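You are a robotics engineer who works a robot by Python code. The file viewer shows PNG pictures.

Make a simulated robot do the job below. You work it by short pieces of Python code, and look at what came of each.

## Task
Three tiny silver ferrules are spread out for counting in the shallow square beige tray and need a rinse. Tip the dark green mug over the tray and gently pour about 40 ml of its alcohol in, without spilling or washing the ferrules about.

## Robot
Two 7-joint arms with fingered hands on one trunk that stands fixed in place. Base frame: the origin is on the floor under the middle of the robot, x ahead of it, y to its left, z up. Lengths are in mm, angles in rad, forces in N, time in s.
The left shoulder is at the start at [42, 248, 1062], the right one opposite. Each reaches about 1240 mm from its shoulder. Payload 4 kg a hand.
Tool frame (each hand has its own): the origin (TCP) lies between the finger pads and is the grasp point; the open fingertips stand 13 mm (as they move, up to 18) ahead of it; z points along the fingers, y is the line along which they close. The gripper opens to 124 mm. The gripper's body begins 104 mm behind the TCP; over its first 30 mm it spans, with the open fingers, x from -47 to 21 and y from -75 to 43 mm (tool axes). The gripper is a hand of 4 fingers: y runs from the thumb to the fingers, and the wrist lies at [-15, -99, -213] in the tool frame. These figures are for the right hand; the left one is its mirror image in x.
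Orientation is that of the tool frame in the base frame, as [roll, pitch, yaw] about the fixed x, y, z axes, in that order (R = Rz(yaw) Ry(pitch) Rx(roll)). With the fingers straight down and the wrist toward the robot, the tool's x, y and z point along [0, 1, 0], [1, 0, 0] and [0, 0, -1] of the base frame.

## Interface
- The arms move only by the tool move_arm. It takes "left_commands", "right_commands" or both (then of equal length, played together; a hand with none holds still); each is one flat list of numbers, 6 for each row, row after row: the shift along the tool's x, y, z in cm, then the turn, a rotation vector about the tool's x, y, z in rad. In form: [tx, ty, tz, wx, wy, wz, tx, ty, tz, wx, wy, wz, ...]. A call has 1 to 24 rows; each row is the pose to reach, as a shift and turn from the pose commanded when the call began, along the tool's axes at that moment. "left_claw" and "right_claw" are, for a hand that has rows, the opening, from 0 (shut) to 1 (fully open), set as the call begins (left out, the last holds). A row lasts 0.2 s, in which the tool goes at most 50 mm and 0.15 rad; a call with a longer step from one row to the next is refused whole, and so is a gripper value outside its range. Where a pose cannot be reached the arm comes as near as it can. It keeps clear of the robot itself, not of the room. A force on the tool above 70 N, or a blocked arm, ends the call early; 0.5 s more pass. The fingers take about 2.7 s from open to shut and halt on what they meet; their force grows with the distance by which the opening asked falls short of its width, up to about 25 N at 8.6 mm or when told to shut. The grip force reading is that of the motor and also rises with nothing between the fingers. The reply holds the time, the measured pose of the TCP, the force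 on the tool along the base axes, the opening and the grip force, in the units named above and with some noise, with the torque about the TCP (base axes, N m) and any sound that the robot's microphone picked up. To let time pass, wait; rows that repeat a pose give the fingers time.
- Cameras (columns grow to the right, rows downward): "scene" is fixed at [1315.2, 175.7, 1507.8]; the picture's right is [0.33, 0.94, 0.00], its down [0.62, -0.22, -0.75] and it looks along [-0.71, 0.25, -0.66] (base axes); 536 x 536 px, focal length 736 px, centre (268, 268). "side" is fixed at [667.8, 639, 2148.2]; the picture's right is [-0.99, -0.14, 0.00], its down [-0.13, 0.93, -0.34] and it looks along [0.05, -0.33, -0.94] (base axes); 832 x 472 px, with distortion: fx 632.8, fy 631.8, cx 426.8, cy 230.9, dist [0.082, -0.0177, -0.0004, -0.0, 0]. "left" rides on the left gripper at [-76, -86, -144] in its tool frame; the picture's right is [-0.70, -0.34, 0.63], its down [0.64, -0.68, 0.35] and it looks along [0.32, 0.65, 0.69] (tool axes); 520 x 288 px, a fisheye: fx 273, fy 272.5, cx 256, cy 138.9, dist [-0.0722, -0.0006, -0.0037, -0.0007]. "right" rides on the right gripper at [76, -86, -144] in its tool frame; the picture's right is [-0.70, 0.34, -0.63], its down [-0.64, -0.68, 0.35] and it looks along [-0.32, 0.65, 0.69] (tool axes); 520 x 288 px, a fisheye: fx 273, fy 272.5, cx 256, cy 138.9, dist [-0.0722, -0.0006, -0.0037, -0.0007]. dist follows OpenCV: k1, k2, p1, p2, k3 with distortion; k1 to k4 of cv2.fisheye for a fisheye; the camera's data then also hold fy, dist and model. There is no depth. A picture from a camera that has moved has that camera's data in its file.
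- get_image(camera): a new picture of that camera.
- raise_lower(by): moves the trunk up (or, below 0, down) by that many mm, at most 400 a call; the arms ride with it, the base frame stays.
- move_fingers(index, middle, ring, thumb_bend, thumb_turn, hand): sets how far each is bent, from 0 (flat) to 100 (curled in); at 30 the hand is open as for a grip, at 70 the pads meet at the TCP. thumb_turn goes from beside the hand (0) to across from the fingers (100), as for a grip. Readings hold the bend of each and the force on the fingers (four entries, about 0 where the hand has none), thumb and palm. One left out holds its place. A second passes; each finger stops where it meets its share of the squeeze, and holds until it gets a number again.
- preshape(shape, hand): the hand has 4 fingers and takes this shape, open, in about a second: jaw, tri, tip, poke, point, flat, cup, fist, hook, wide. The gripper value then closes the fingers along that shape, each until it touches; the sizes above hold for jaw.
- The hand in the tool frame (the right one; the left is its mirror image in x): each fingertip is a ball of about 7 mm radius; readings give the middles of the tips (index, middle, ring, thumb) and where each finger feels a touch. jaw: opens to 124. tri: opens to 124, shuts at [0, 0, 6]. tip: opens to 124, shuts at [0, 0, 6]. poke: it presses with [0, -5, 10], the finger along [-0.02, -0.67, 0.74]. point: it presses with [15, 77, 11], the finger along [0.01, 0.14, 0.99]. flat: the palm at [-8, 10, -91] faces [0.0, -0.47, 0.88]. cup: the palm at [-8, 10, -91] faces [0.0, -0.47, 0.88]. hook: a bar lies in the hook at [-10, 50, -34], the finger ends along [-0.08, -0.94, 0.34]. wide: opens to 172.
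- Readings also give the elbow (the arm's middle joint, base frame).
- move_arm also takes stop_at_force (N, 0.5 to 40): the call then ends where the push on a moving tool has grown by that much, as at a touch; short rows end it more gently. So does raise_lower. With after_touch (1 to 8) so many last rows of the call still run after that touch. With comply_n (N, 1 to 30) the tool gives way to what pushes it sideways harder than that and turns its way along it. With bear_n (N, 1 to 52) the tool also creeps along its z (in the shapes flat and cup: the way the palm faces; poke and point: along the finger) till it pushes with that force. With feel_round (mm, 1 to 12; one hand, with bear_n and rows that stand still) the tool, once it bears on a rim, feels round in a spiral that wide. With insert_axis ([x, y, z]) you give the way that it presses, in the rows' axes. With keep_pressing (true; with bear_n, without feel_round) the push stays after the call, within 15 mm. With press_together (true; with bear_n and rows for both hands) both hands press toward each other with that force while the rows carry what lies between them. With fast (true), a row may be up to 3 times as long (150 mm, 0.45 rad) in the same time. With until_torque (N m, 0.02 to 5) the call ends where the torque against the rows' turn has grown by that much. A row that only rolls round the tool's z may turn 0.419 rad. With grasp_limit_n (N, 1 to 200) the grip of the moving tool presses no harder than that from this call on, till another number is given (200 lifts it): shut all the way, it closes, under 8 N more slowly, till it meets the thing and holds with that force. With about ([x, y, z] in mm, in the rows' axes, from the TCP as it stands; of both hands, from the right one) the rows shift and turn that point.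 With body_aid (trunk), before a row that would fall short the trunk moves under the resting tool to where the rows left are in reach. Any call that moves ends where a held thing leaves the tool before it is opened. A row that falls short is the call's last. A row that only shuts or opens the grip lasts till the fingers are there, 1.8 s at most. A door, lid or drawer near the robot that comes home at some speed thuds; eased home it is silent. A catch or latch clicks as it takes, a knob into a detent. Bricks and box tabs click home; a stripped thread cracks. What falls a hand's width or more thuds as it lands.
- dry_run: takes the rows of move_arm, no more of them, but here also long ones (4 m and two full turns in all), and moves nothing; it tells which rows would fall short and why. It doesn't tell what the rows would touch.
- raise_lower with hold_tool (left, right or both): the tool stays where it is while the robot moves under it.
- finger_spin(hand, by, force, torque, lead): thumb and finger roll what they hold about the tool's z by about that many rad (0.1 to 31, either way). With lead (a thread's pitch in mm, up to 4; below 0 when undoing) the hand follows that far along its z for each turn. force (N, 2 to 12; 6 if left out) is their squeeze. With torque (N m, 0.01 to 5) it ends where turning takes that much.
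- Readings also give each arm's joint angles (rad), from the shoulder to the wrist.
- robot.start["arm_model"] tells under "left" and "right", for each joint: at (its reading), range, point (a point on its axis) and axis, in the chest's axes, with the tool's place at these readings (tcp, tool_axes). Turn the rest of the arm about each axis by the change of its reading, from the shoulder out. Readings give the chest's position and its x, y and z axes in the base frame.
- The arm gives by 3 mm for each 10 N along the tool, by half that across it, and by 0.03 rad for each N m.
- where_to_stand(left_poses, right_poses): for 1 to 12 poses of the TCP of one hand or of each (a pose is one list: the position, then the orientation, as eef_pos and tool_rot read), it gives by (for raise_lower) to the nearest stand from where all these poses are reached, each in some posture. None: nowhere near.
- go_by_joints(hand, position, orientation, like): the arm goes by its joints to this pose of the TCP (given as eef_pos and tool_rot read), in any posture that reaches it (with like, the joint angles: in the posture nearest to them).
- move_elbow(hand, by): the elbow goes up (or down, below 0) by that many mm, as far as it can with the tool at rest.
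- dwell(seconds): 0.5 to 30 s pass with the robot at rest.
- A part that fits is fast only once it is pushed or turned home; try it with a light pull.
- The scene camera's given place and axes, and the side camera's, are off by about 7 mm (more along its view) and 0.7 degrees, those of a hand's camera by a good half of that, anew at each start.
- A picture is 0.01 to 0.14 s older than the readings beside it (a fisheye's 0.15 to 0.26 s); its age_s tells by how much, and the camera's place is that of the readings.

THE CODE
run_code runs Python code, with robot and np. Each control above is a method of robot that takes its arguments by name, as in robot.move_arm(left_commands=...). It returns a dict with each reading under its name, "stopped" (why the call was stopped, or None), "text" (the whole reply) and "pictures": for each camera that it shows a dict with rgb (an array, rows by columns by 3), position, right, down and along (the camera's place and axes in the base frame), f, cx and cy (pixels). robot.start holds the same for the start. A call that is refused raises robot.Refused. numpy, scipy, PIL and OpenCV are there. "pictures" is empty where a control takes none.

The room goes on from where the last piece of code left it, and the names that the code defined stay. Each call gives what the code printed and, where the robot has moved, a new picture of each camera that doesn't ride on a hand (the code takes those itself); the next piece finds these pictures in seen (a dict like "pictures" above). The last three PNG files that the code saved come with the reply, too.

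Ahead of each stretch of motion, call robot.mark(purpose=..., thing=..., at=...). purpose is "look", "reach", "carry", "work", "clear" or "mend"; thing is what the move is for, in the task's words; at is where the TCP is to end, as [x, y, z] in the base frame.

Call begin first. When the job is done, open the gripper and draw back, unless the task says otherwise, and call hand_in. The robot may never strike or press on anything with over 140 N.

Request:
begin()

```text
The code runs in /workdir/runs/start0.
t: 0.0
left_eef_pos: [443.3, 580.4, 1035.8]
left_tool_rot: [-3.139, 0.001, 1.571]
left_ft_force: [-0.4, 0.2, -0.2]
left_torque: [0.0, 0.01, 0.01]
left_width: 123.8
left_gripper_force: 0.2
left_shape: jaw
left_bend: [30.0, 30.0, 30.0, 30.0, 98.0]
left_finger forces: [0.2, 0.0, 0.1, 0.1, 0.0, 0.1]
left_fingertips: [[-8.1, 69.7, 4.6], [9.0, 69.3, 5.8], [25.7, 70.6, 0.2], [-0.2, -68.5, 0.7]]
left_joint angles: [-0.005, 1.225, 0.909, 2.26, 1.429, -1.775, 0.412]
left_elbow: [40.1, 748.5, 913.7]
right_eef_pos: [745.0, 5.8, 1089.3]
right_tool_rot: [-3.14, 0.002, 1.574]
right_ft_force: [-0.2, 0.8, 0.3]
right_torque: [0.04, 0.01, -0.02]
right_width: 123.9
right_gripper_force: 0.0
right_shape: jaw
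right_bend: [30.0, 30.0, 30.0, 30.0, 98.0]
right_finger forces: [0.0, 0.1, 0.0, 0.0, 0.0, 0.0]
right_fingertips: [[8.2, 69.0, 4.8], [-8.8, 69.5, 5.8], [-26.0, 69.8, -0.1], [-0.2, -69.2, 0.5]]
right_joint angles: [1.864, 0.461, -1.255, 1.777, -2.002, 1.723, -1.932]
right_elbow: [516.5, -449.2, 1141.0]
trunk travel left (down, up): [-225.0, 253.0]
chest position: [7.0, 3.8, 1065.5]
chest axes: [[0.9876, -0.0001, -0.1571], [-0.0004, 1.0, -0.0032], [0.1571, 0.0032, 0.9876]]
at 0 s; pictures: scene, side
```

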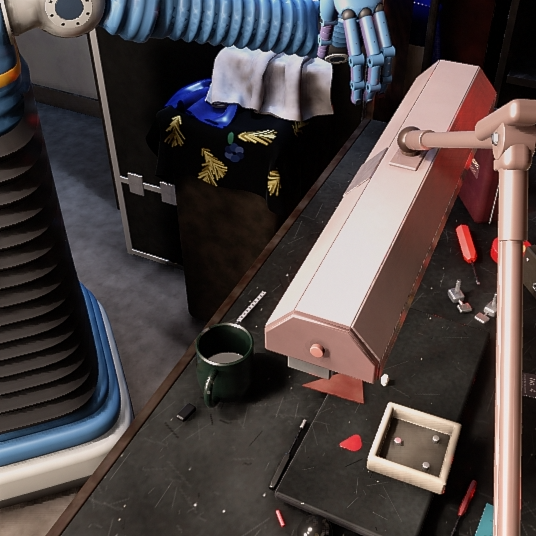

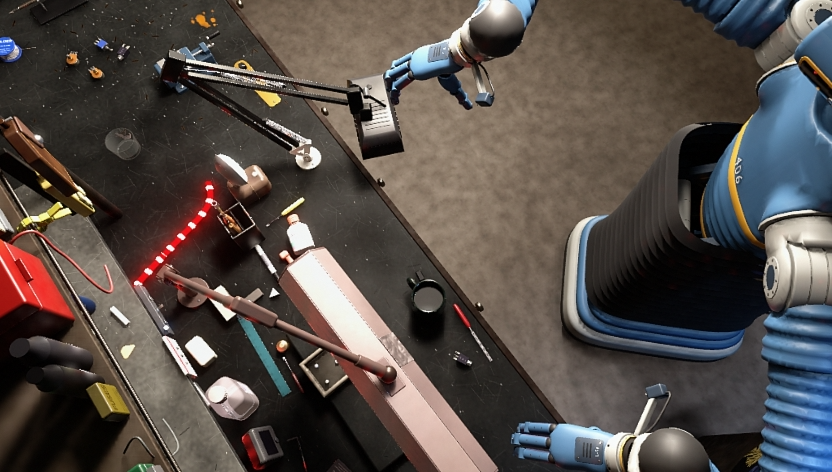

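```python
from PIL import Image
import cv2
print(robot.start.keys())
P=robot.start['pictures']
for k,v in P.items():
    print(k,{a:b for a,b in v.items() if a!='rgb'})
def save(img,name,box=None,s=2):
    im=Image.fromarray(img)
    if box: im=im.crop(box)
    im=im.resize((int(im.width*s),int(im.height*s)),Image.BICUBIC)
    im.save(name)
save(P['scene']['rgb'],'a.png',s=2.5)
save(P['side']['rgb'],'b.png',s=2)
print(robot.start['arm_model'])
```

```text
dict_keys(['stopped', 'text', 't', 'left_eef_pos', 'left_tool_rot', 'left_ft_force', 'left_torque', 'left_width', 'left_gripper_force', 'left_shape', 'left_bend', 'left_finger forces', 'left_fingertips', 'left_joint angles', 'left_elbow', 'right_eef_pos', 'right_tool_rot', 'right_ft_force', 'right_torque', 'right_width', 'right_gripper_force', 'right_shape', 'right_bend', 'right_finger forces', 'right_fingertips', 'right_joint angles', 'right_elbow', 'trunk travel left (down, up)', 'chest position', 'chest axes', 'pictures', 'arm_model'])
scene {'position': array([1315.2,  175.7, 1507.8]), 'right': array([0.327, 0.945, 0.   ]), 'down': array([ 0.6248, -0.2162, -0.7502]), 'along': array([-0.709 ,  0.2453, -0.6612]), 'f': 736.3, 'cx': 268.0, 'cy': 268.0, 'age_s': 0.088}
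right {'position': array([ 659.7,   80.9, 1232.8]), 'right': array([ 0.3366, -0.6966,  0.6336]), 'down': array([-0.6831, -0.6437, -0.345 ]), 'along': array([ 0.6483, -0.3166, -0.6925]), 'f': 273.0, 'cx': 256.0, 'cy': 138.9, 'fy': 272.5, 'dist': array([-0.0722, -0.0006, -0.0037, -0.0007]), 'model': 'fisheye', 'age_s': 0.225}
left {'position': array([ 358.3,  504.5, 1180.4]), 'right': array([-0.3381, -0.6967, -0.6326]), 'down': array([-0.6823,  0.6445, -0.3452]), 'along': array([ 0.6482,  0.315 , -0.6933]), 'f': 273.0, 'cx': 256.0, 'cy': 138.9, 'fy': 272.5, 'dist': array([-0.0722, -0.0006, -0.0037, -0.0007]), 'model': 'fisheye', 'age_s': 0.214}
side {'position': array([ 667.8,  639. , 2148.2]), 'right': array([-0.9899, -0.1417,  0.    ]), 'down': array([-0.1335,  0.9327, -0.335 ]), 'along': array([ 0.0475, -0.3316, -0.9422]), 'f': 632.8, 'cx': 426.8, 'cy': 230.9, 'fy': 631.8, 'dist': array([ 0.082 , -0.0177, -0.0004, -0.    ,  0.    ]), 'model': 'radial', 'age_s': 0.058}
{'left': {'at': [-0.00506, 1.22592, 0.90984, 2.26055, 1.42977, -1.77552, 0.41137], 'range': [[-1.15192, 2.96706], [-0.40143, 2.56563], [-2.56563, 2.56563], [0.03491, 2.51327], [-2.86234, 2.86234], [-2.00713, 2.00713], [-3.00197, 3.00197]], 'point': [[35.2, 159.4, 2.0], [35.1, 244.7, 2.3], [35.0, 391.7, -50.0], [57.2, 744.3, -144.8], [144.3, 716.3, -16.2], [299.2, 587.3, 240.6], [338.9, 587.6, 202.5]], 'axis': [[0.0005, -1.0, -0.0031], [1.0, 0.0005, -0.0008], [0.0007, -0.9422, 0.3351], [0.789, -0.2053, -0.579], [-0.4744, 0.3952, -0.7866], [-0.2757, -0.9153, -0.2936], [-0.7221, -0.0045, 0.6918]], 'slides': [False, False, False, False, False, False, False], 'tcp': [431.2, 573.5, 45.9], 'tool_axes': [[-0.0011, 1.0, 0.0053], [0.9871, 0.0002, 0.1603], [0.1603, 0.0054, -0.987]]}, 'right': {'at': [1.86401, 0.46112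, -1.25489, 1.7764, -2.00207, 1.72247, -1.9319], 'range': [[-1.15192, 2.96706], [-0.40143, 2.56563], [-2.56563, 2.56563], [0.03491, 2.51327], [-2.86234, 2.86234], [-2.00713, 2.00713], [-3.00197, 3.00197]], 'point': [[35.3, -166.1, 1.0], [35.4, -251.4, 0.7], [169.0, -320.9, 41.4], [492.2, -451.9, 151.9], [545.4, -319.7, 219.9], [588.2, -18.4, 337.9], [627.9, -18.2, 299.8]], 'axis': [[0.0005, -1.0, -0.0031], [0.293, 0.0031, -0.9561], [0.8565, -0.4453, 0.261], [-0.4105, -0.2812, 0.8674], [0.1314, 0.9231, 0.3614], [-0.648, 0.3559, -0.6734], [0.7217, 0.0046, -0.6922]], 'slides': [False, False, False, False, False, False, False], 'tcp': [720.1, -2.2, 143.3], 'tool_axes': [[-0.0015, 1.0, 0.0051], [0.9871, 0.0007, 0.1599], [0.1598, 0.0053, -0.9871]]}}
at 0 s; pictures: a.png, b.png
```

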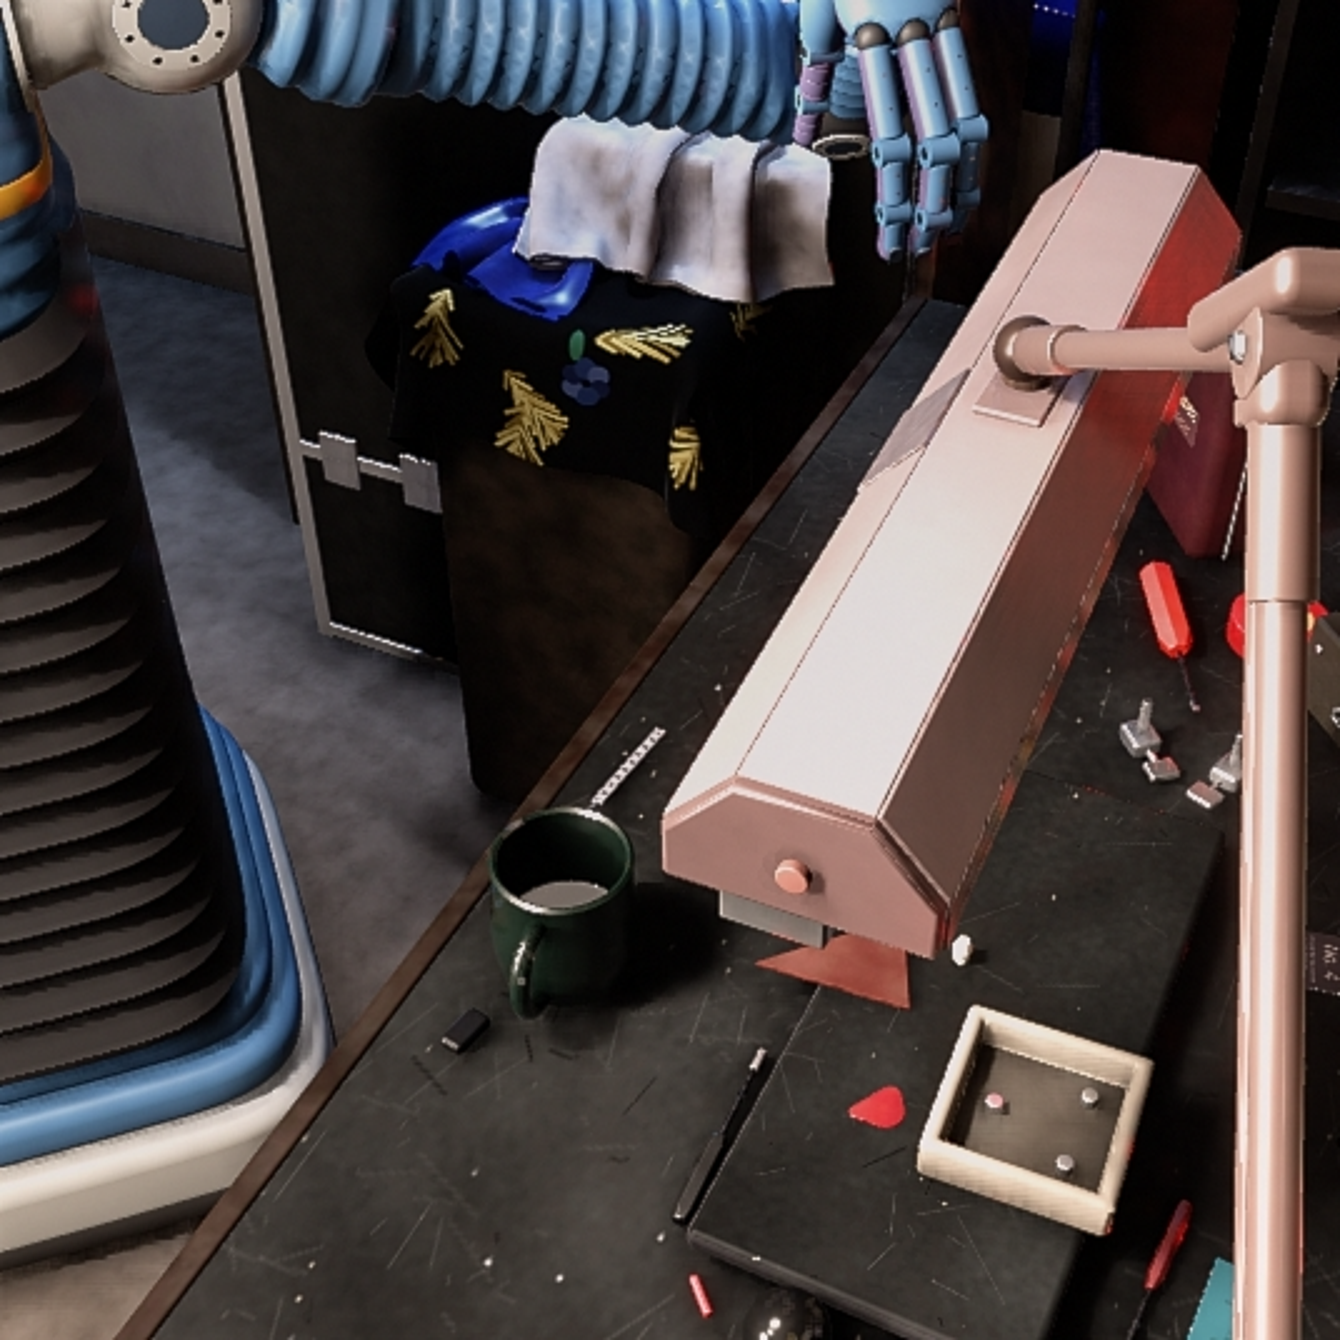

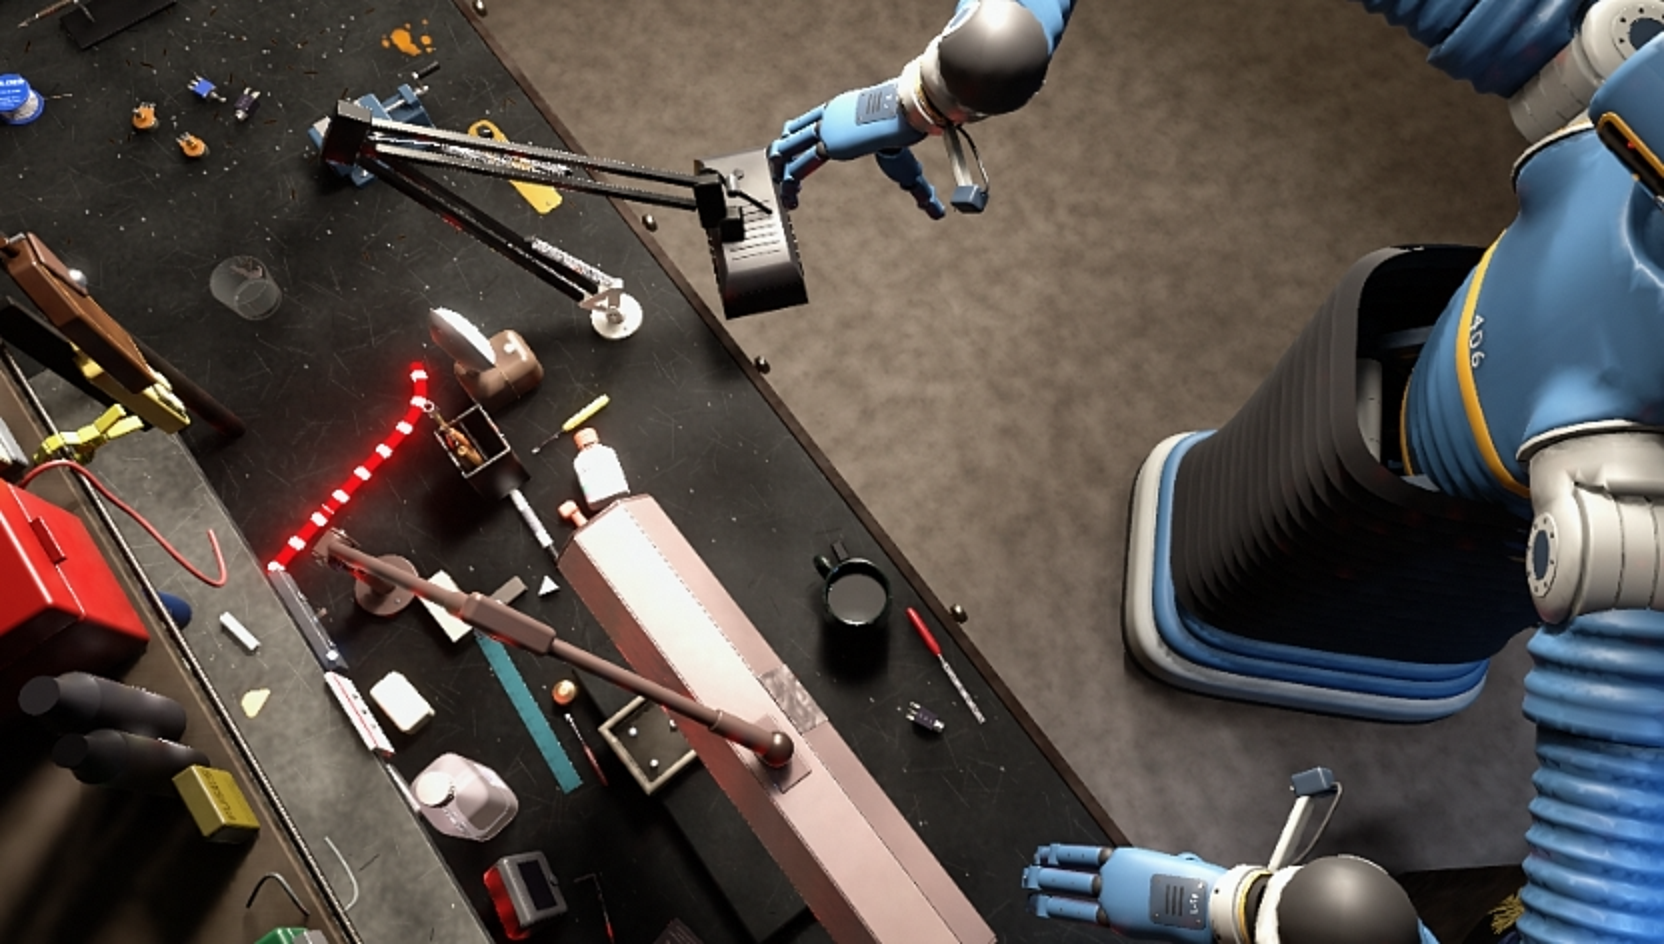

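```python
save(P['right']['rgb'],'a.png',s=3)
save(P['left']['rgb'],'b.png',s=3)
save(P['side']['rgb'],'c.png',box=(260,230,520,430),s=6)
```

```text
at 0 s; pictures: a.png, b.png, c.png
```

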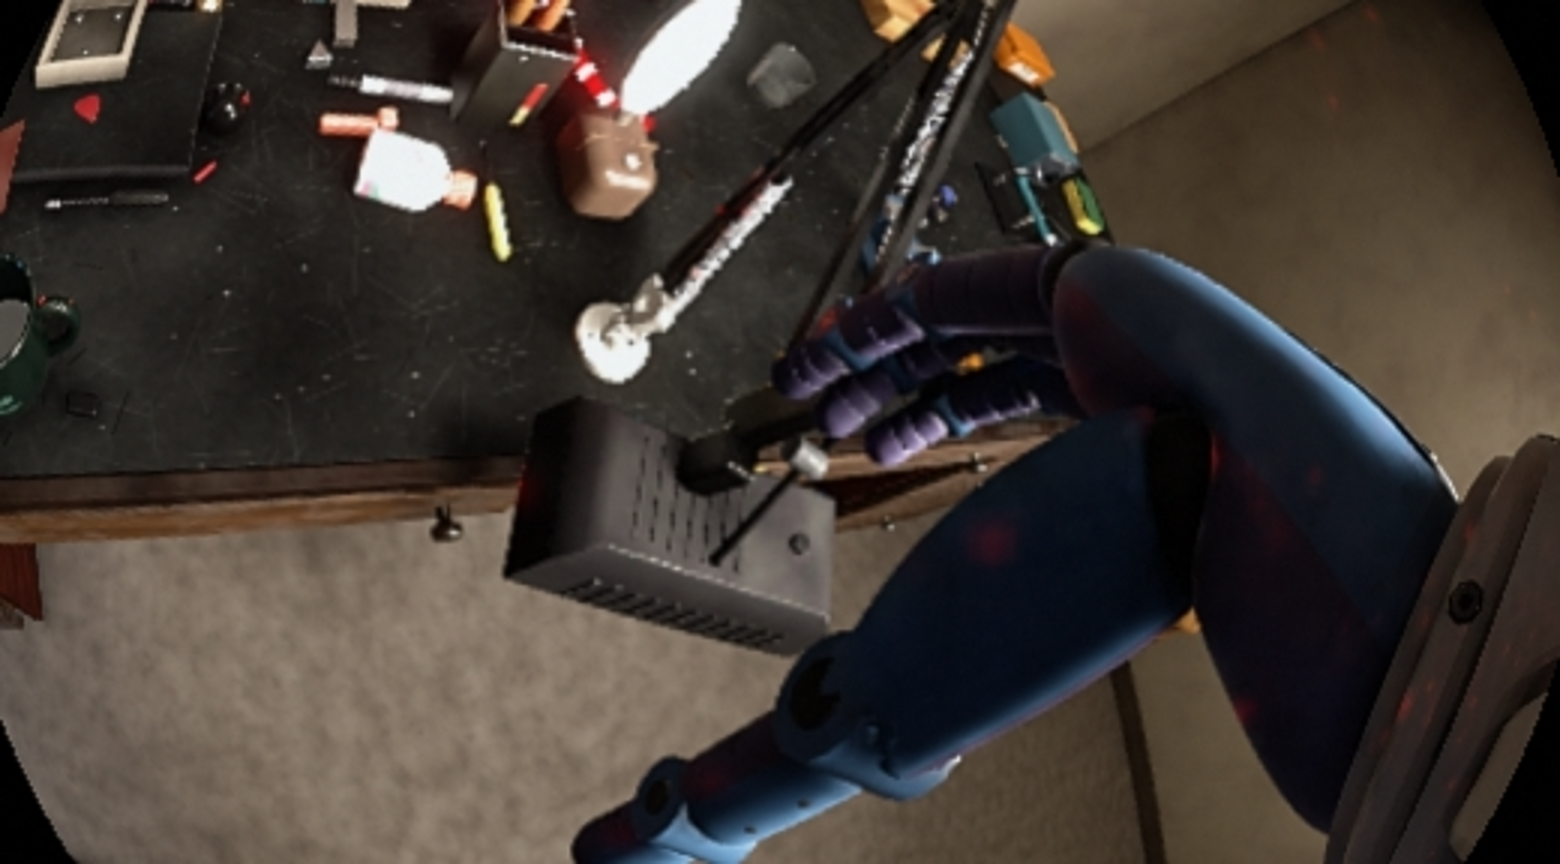

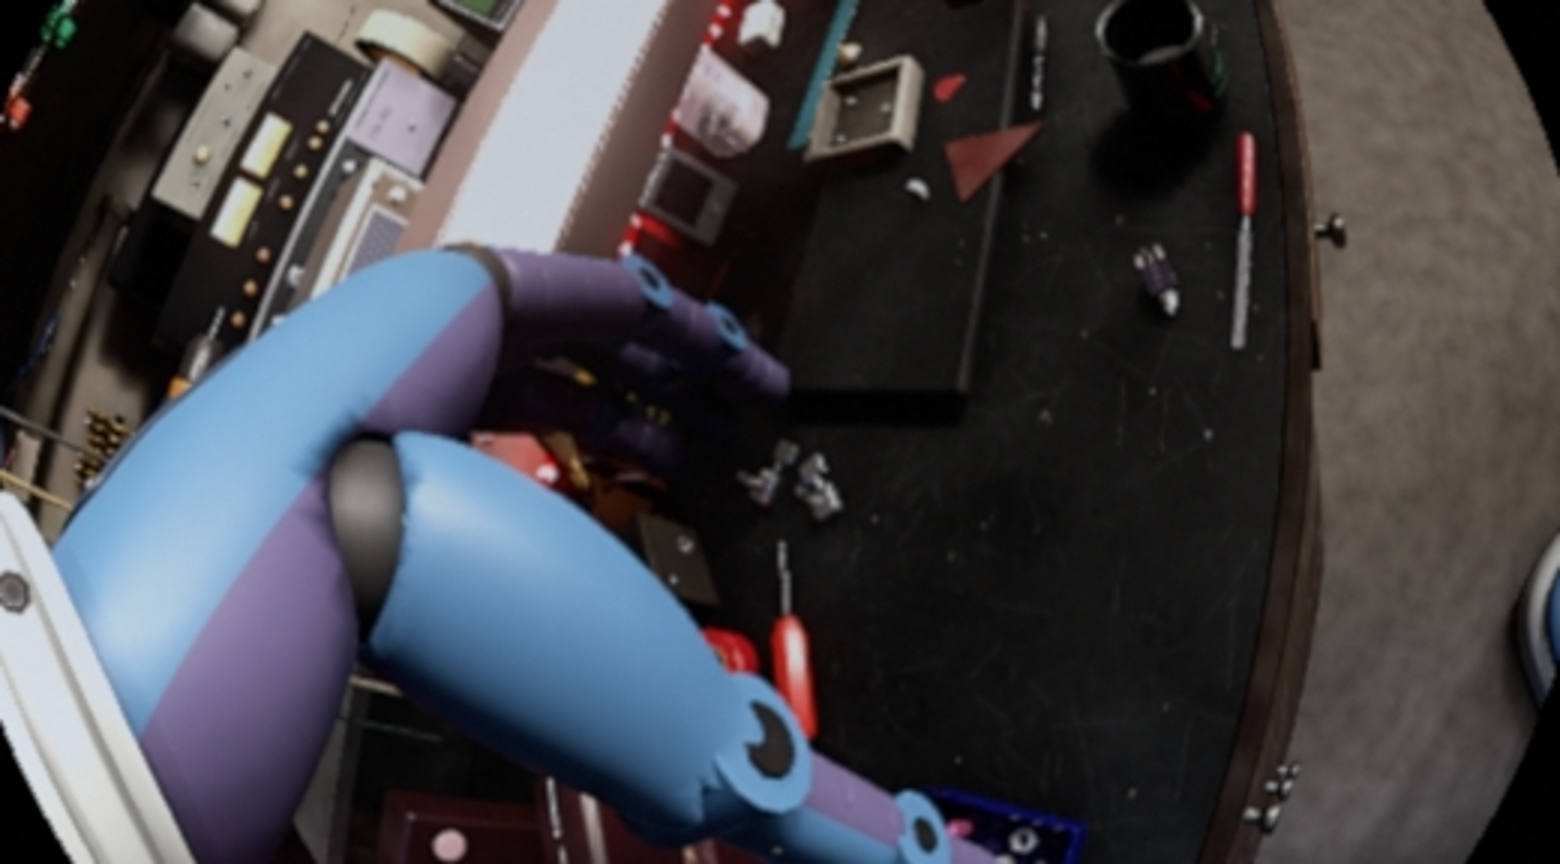

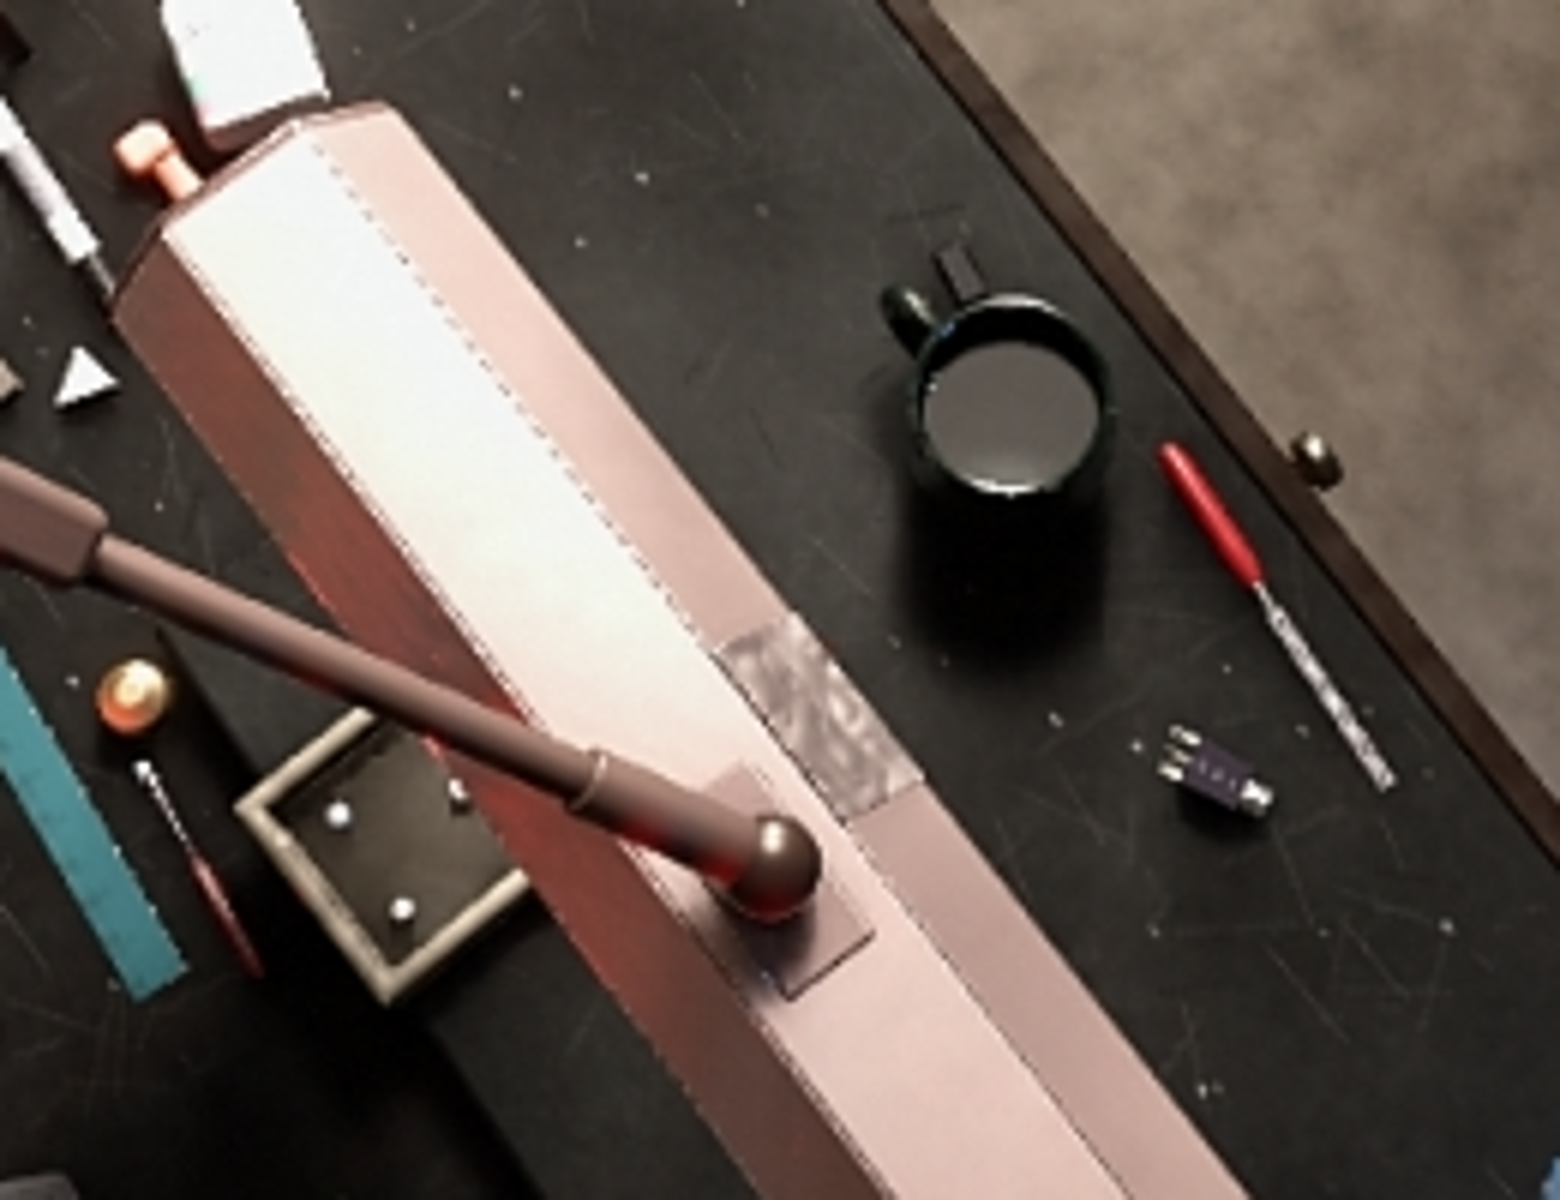

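```python
from scipy.spatial.transform import Rotation as Rot
from PIL import ImageDraw
def KR(c):
    K=np.array([[c['f'],0,c['cx']],[0,c.get('fy',c['f']),c['cy']],[0,0,1.]])
    R=np.array([c['right'],c['down'],c['along']],float)
    U,_,Vt=np.linalg.svd(R); R=U@Vt
    return K,R
def ray(c,uv):
    K,R=KR(c); p=np.array(uv,float).reshape(1,1,2)
    m=c.get('model')
    if m=='fisheye': n=cv2.fisheye.undistortPoints(p,K,np.array(c['dist'],float))
    elif m: n=cv2.undistortPoints(p,K,np.array(c['dist'],float))
    else: n=cv2.undistortPoints(p,K,None)
    d=R.T@np.array([*n.ravel(),1.]); return np.array(c['position'],float),d/np.linalg.norm(d)
def proj(c,X):
    K,R=KR(c); X=np.atleast_2d(np.array(X,float)); q=(X-c['position'])@R.T
    m=c.get('model')
    if m=='fisheye':
        r=np.hypot(q[:,0],q[:,1]); th=np.arctan2(r,q[:,2]); k=c['dist']
        td=th*(1+k[0]*th**2+k[1]*th**4+k[2]*th**6+k[3]*th**8)
        return np.c_[K[0,0]*td*q[:,0]/r+K[0,2],K[1,1]*td*q[:,1]/r+K[1,2]]
    d=np.array(c['dist'],float) if m else None
    return cv2.projectPoints(q.reshape(-1,1,3),np.zeros(3),np.zeros(3),K,d)[0].reshape(-1,2)
def tri(obs):
    A=np.zeros((3,3));b=np.zeros(3);rs=[]
    for c,uv in obs:
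        o,d=ray(c,uv);M=np.eye(3)-np.outer(d,d);A+=M;b+=M@o;rs.append((o,M))
    X=np.linalg.solve(A,b)
    return X.round(1),[round(float(np.linalg.norm(M@(X-o))),1) for o,M in rs]
def onz(c,uv,z):
    o,d=ray(c,uv);return o+d*(z-o[2])/d[2]
def zoom(c,box,s,name=None,gamma=1.0,grid=10,pts=None):
    img=c['rgb'] if isinstance(c,dict) else c
    img=(255*(img/255.)**gamma).astype(np.uint8)
    im=Image.fromarray(img).crop(box); im=im.resize((im.width*s,im.height*s),Image.BICUBIC)
    d=ImageDraw.Draw(im)
    if grid:
        for x in range(-(-box[0]//grid)*grid,box[2],grid):
            X=(x-box[0]+.5)*s; d.line([X,0,X,8],fill=(0,255,255)); d.text((X+2,8),str(x),fill=(0,255,255))
            for y in range(-(-box[1]//grid)*grid,box[3],grid):
                Y=(y-box[1]+.5)*s; d.ellipse([X-1,Y-1,X+1,Y+1],fill=(0,255,255))
        for y in range(-(-box[1]//grid)*grid,box[3],grid):
            Y=(y-box[1]+.5)*s; d.line([0,Y,8,Y],fill=(0,255,255)); d.text((10,Y-5),str(y),fill=(0,255,255))
    if pts is not None:
        for u,v in pts:
            X=(u-box[0]+.5)*s;Y=(v-box[1]+.5)*s; d.ellipse([X-1.5,Y-1.5,X+1.5,Y+1.5],fill=(255,255,0))
    if name: im.save(name)
    return im
zoom(P['scene'],(170,300,290,430),10,'a.png',gamma=.6)
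zoom(P['scene'],(330,380,480,510),10,'b.png',gamma=.8)
zoom(P['side'],(390,255,470,335),14,'c.png',gamma=.6)
```

```text
at 0 s; pictures: a.png, b.png, c.png
```

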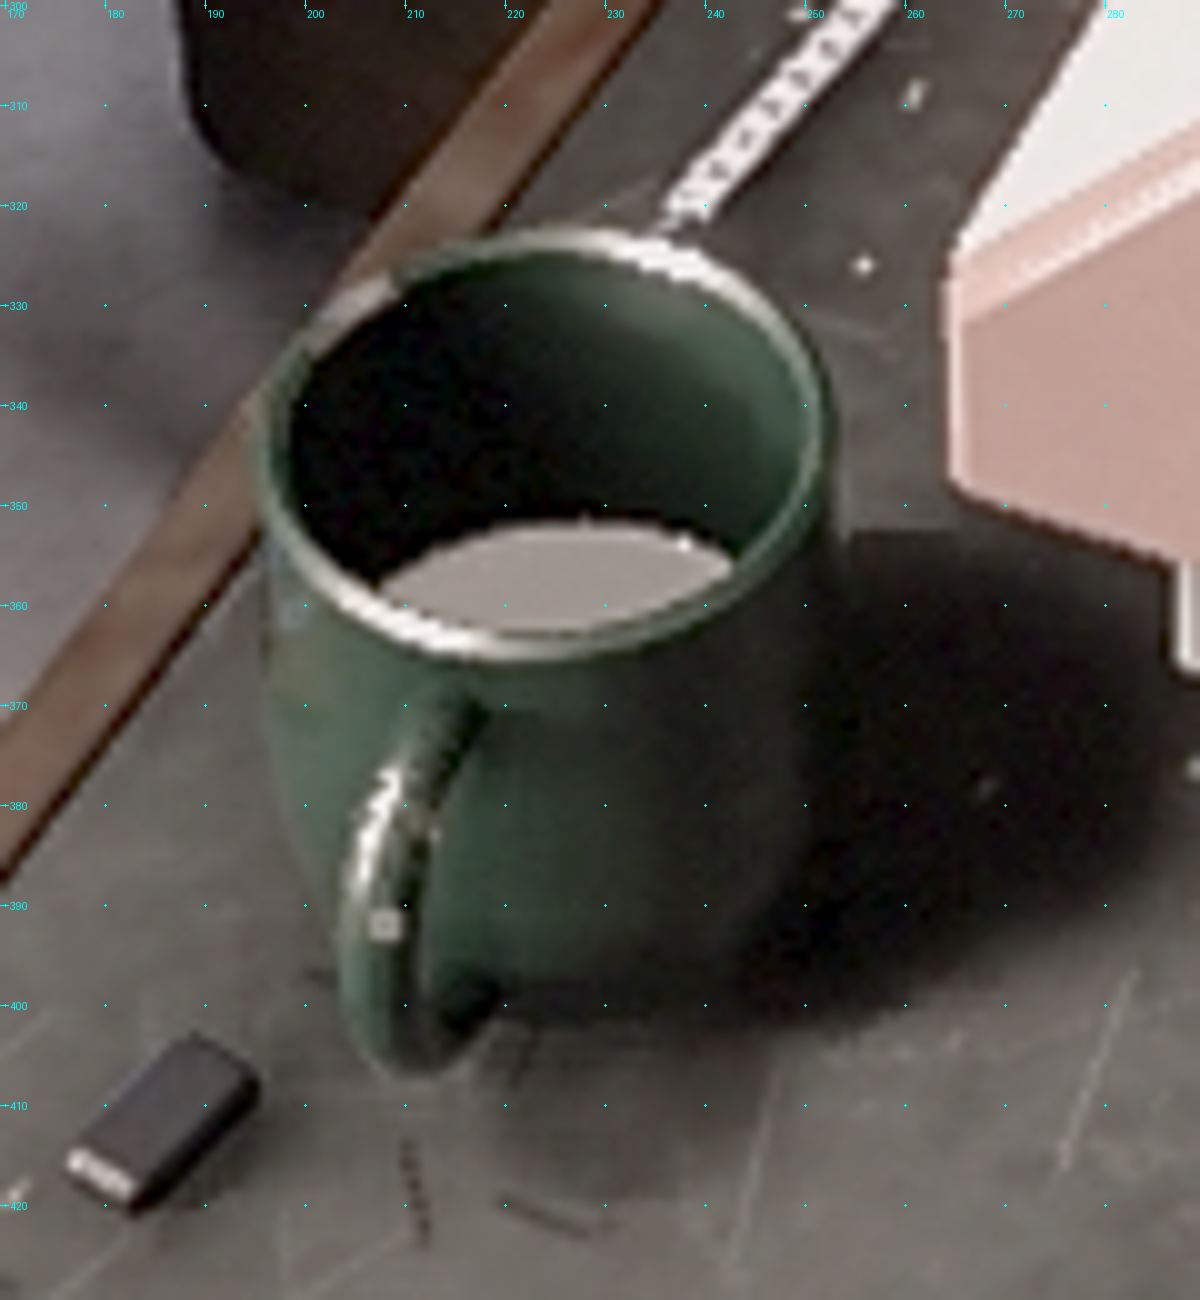

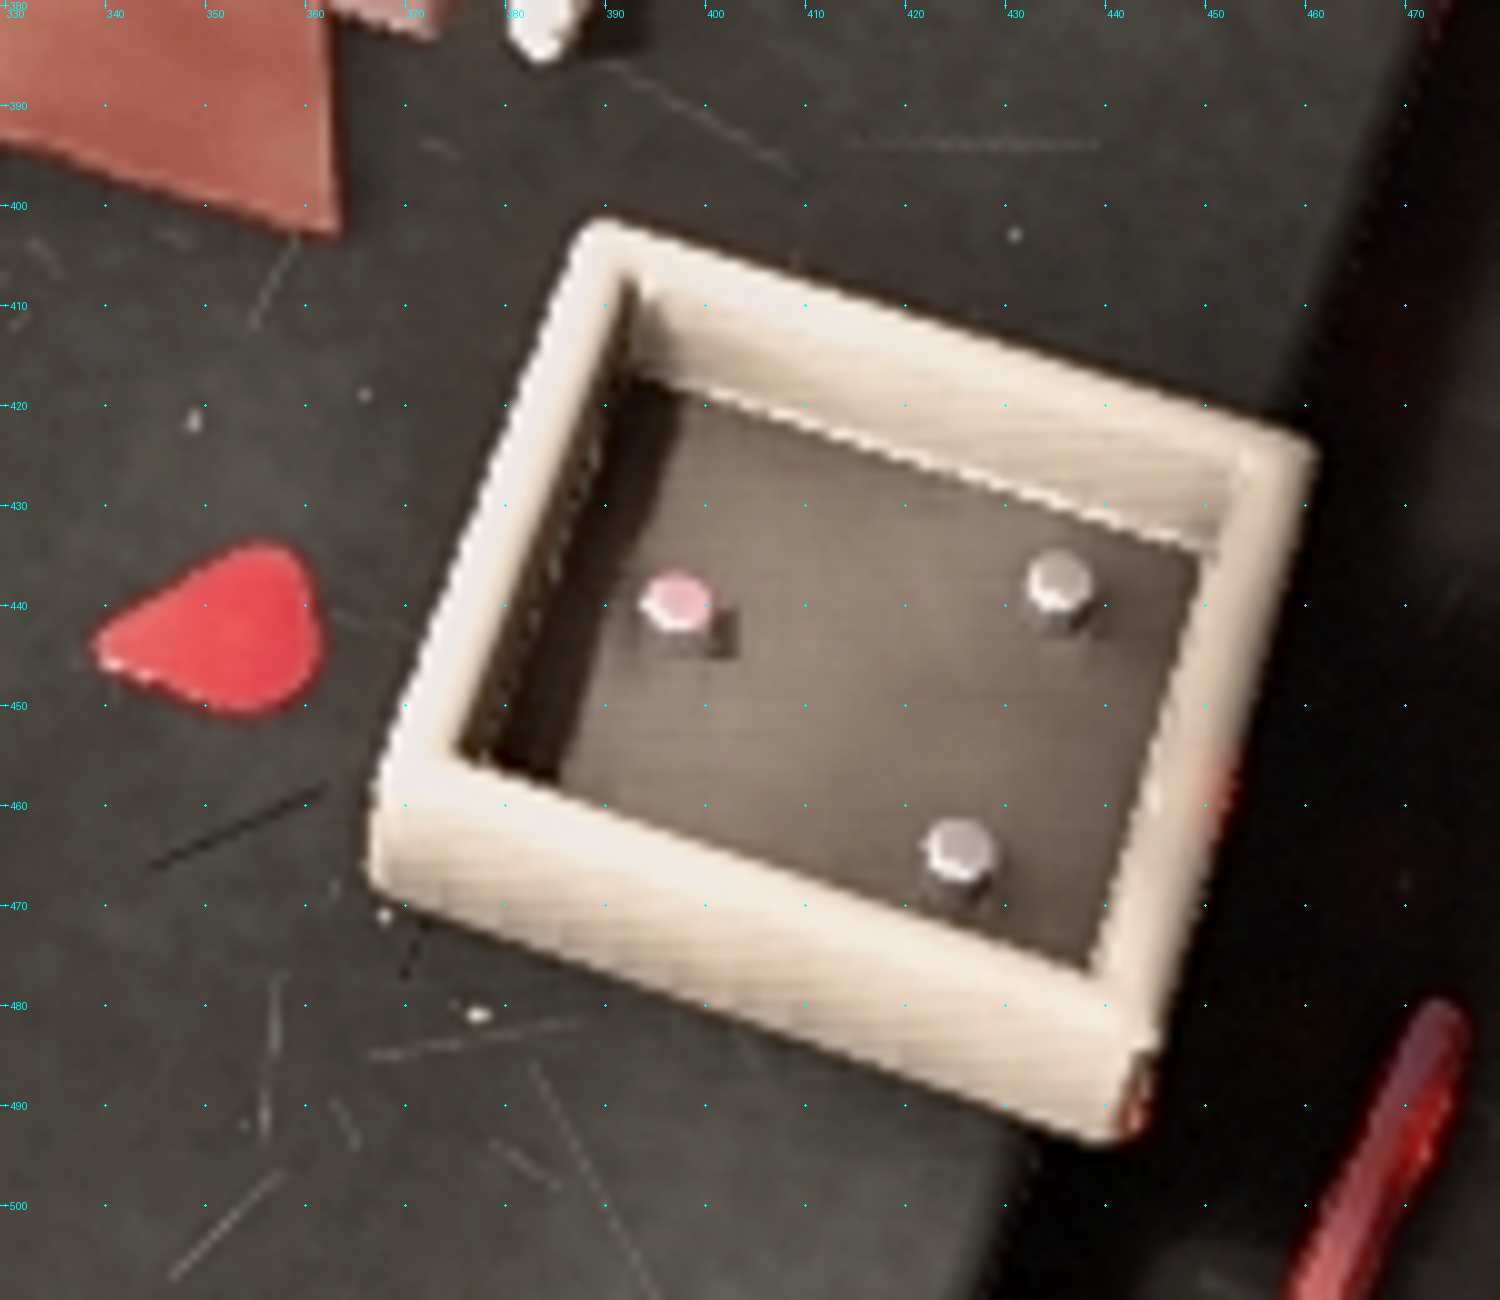

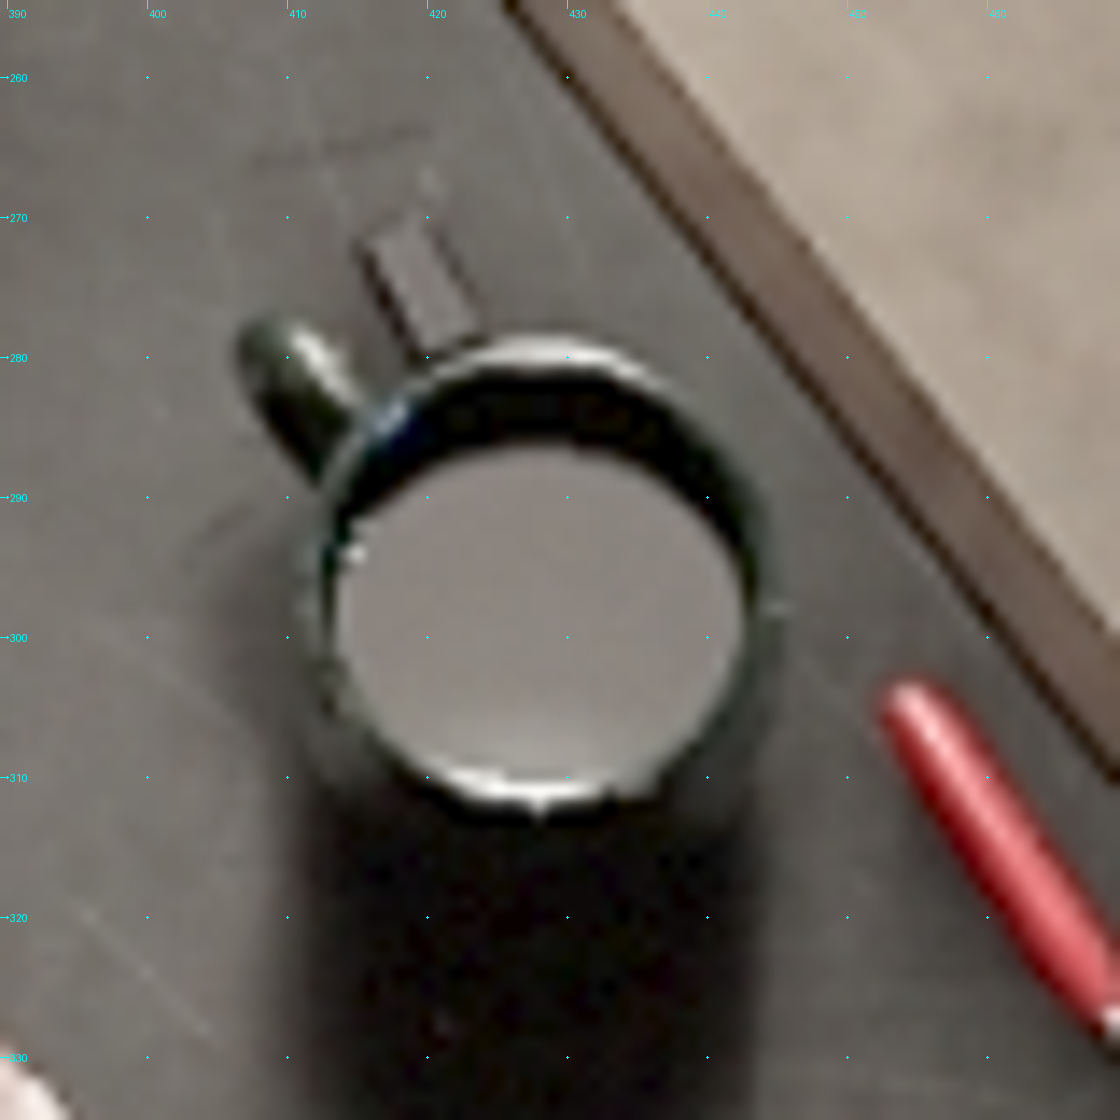

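```python
zoom(P['side'],(285,330,365,410),14,'a.png',gamma=.7)
zoom(P['left'],(255,0,430,125),9,'b.png',gamma=.6)
zoom(P['right'],(0,0,110,150),9,'c.png',gamma=.6)
```

```text
at 0 s; pictures: a.png, b.png, c.png
```

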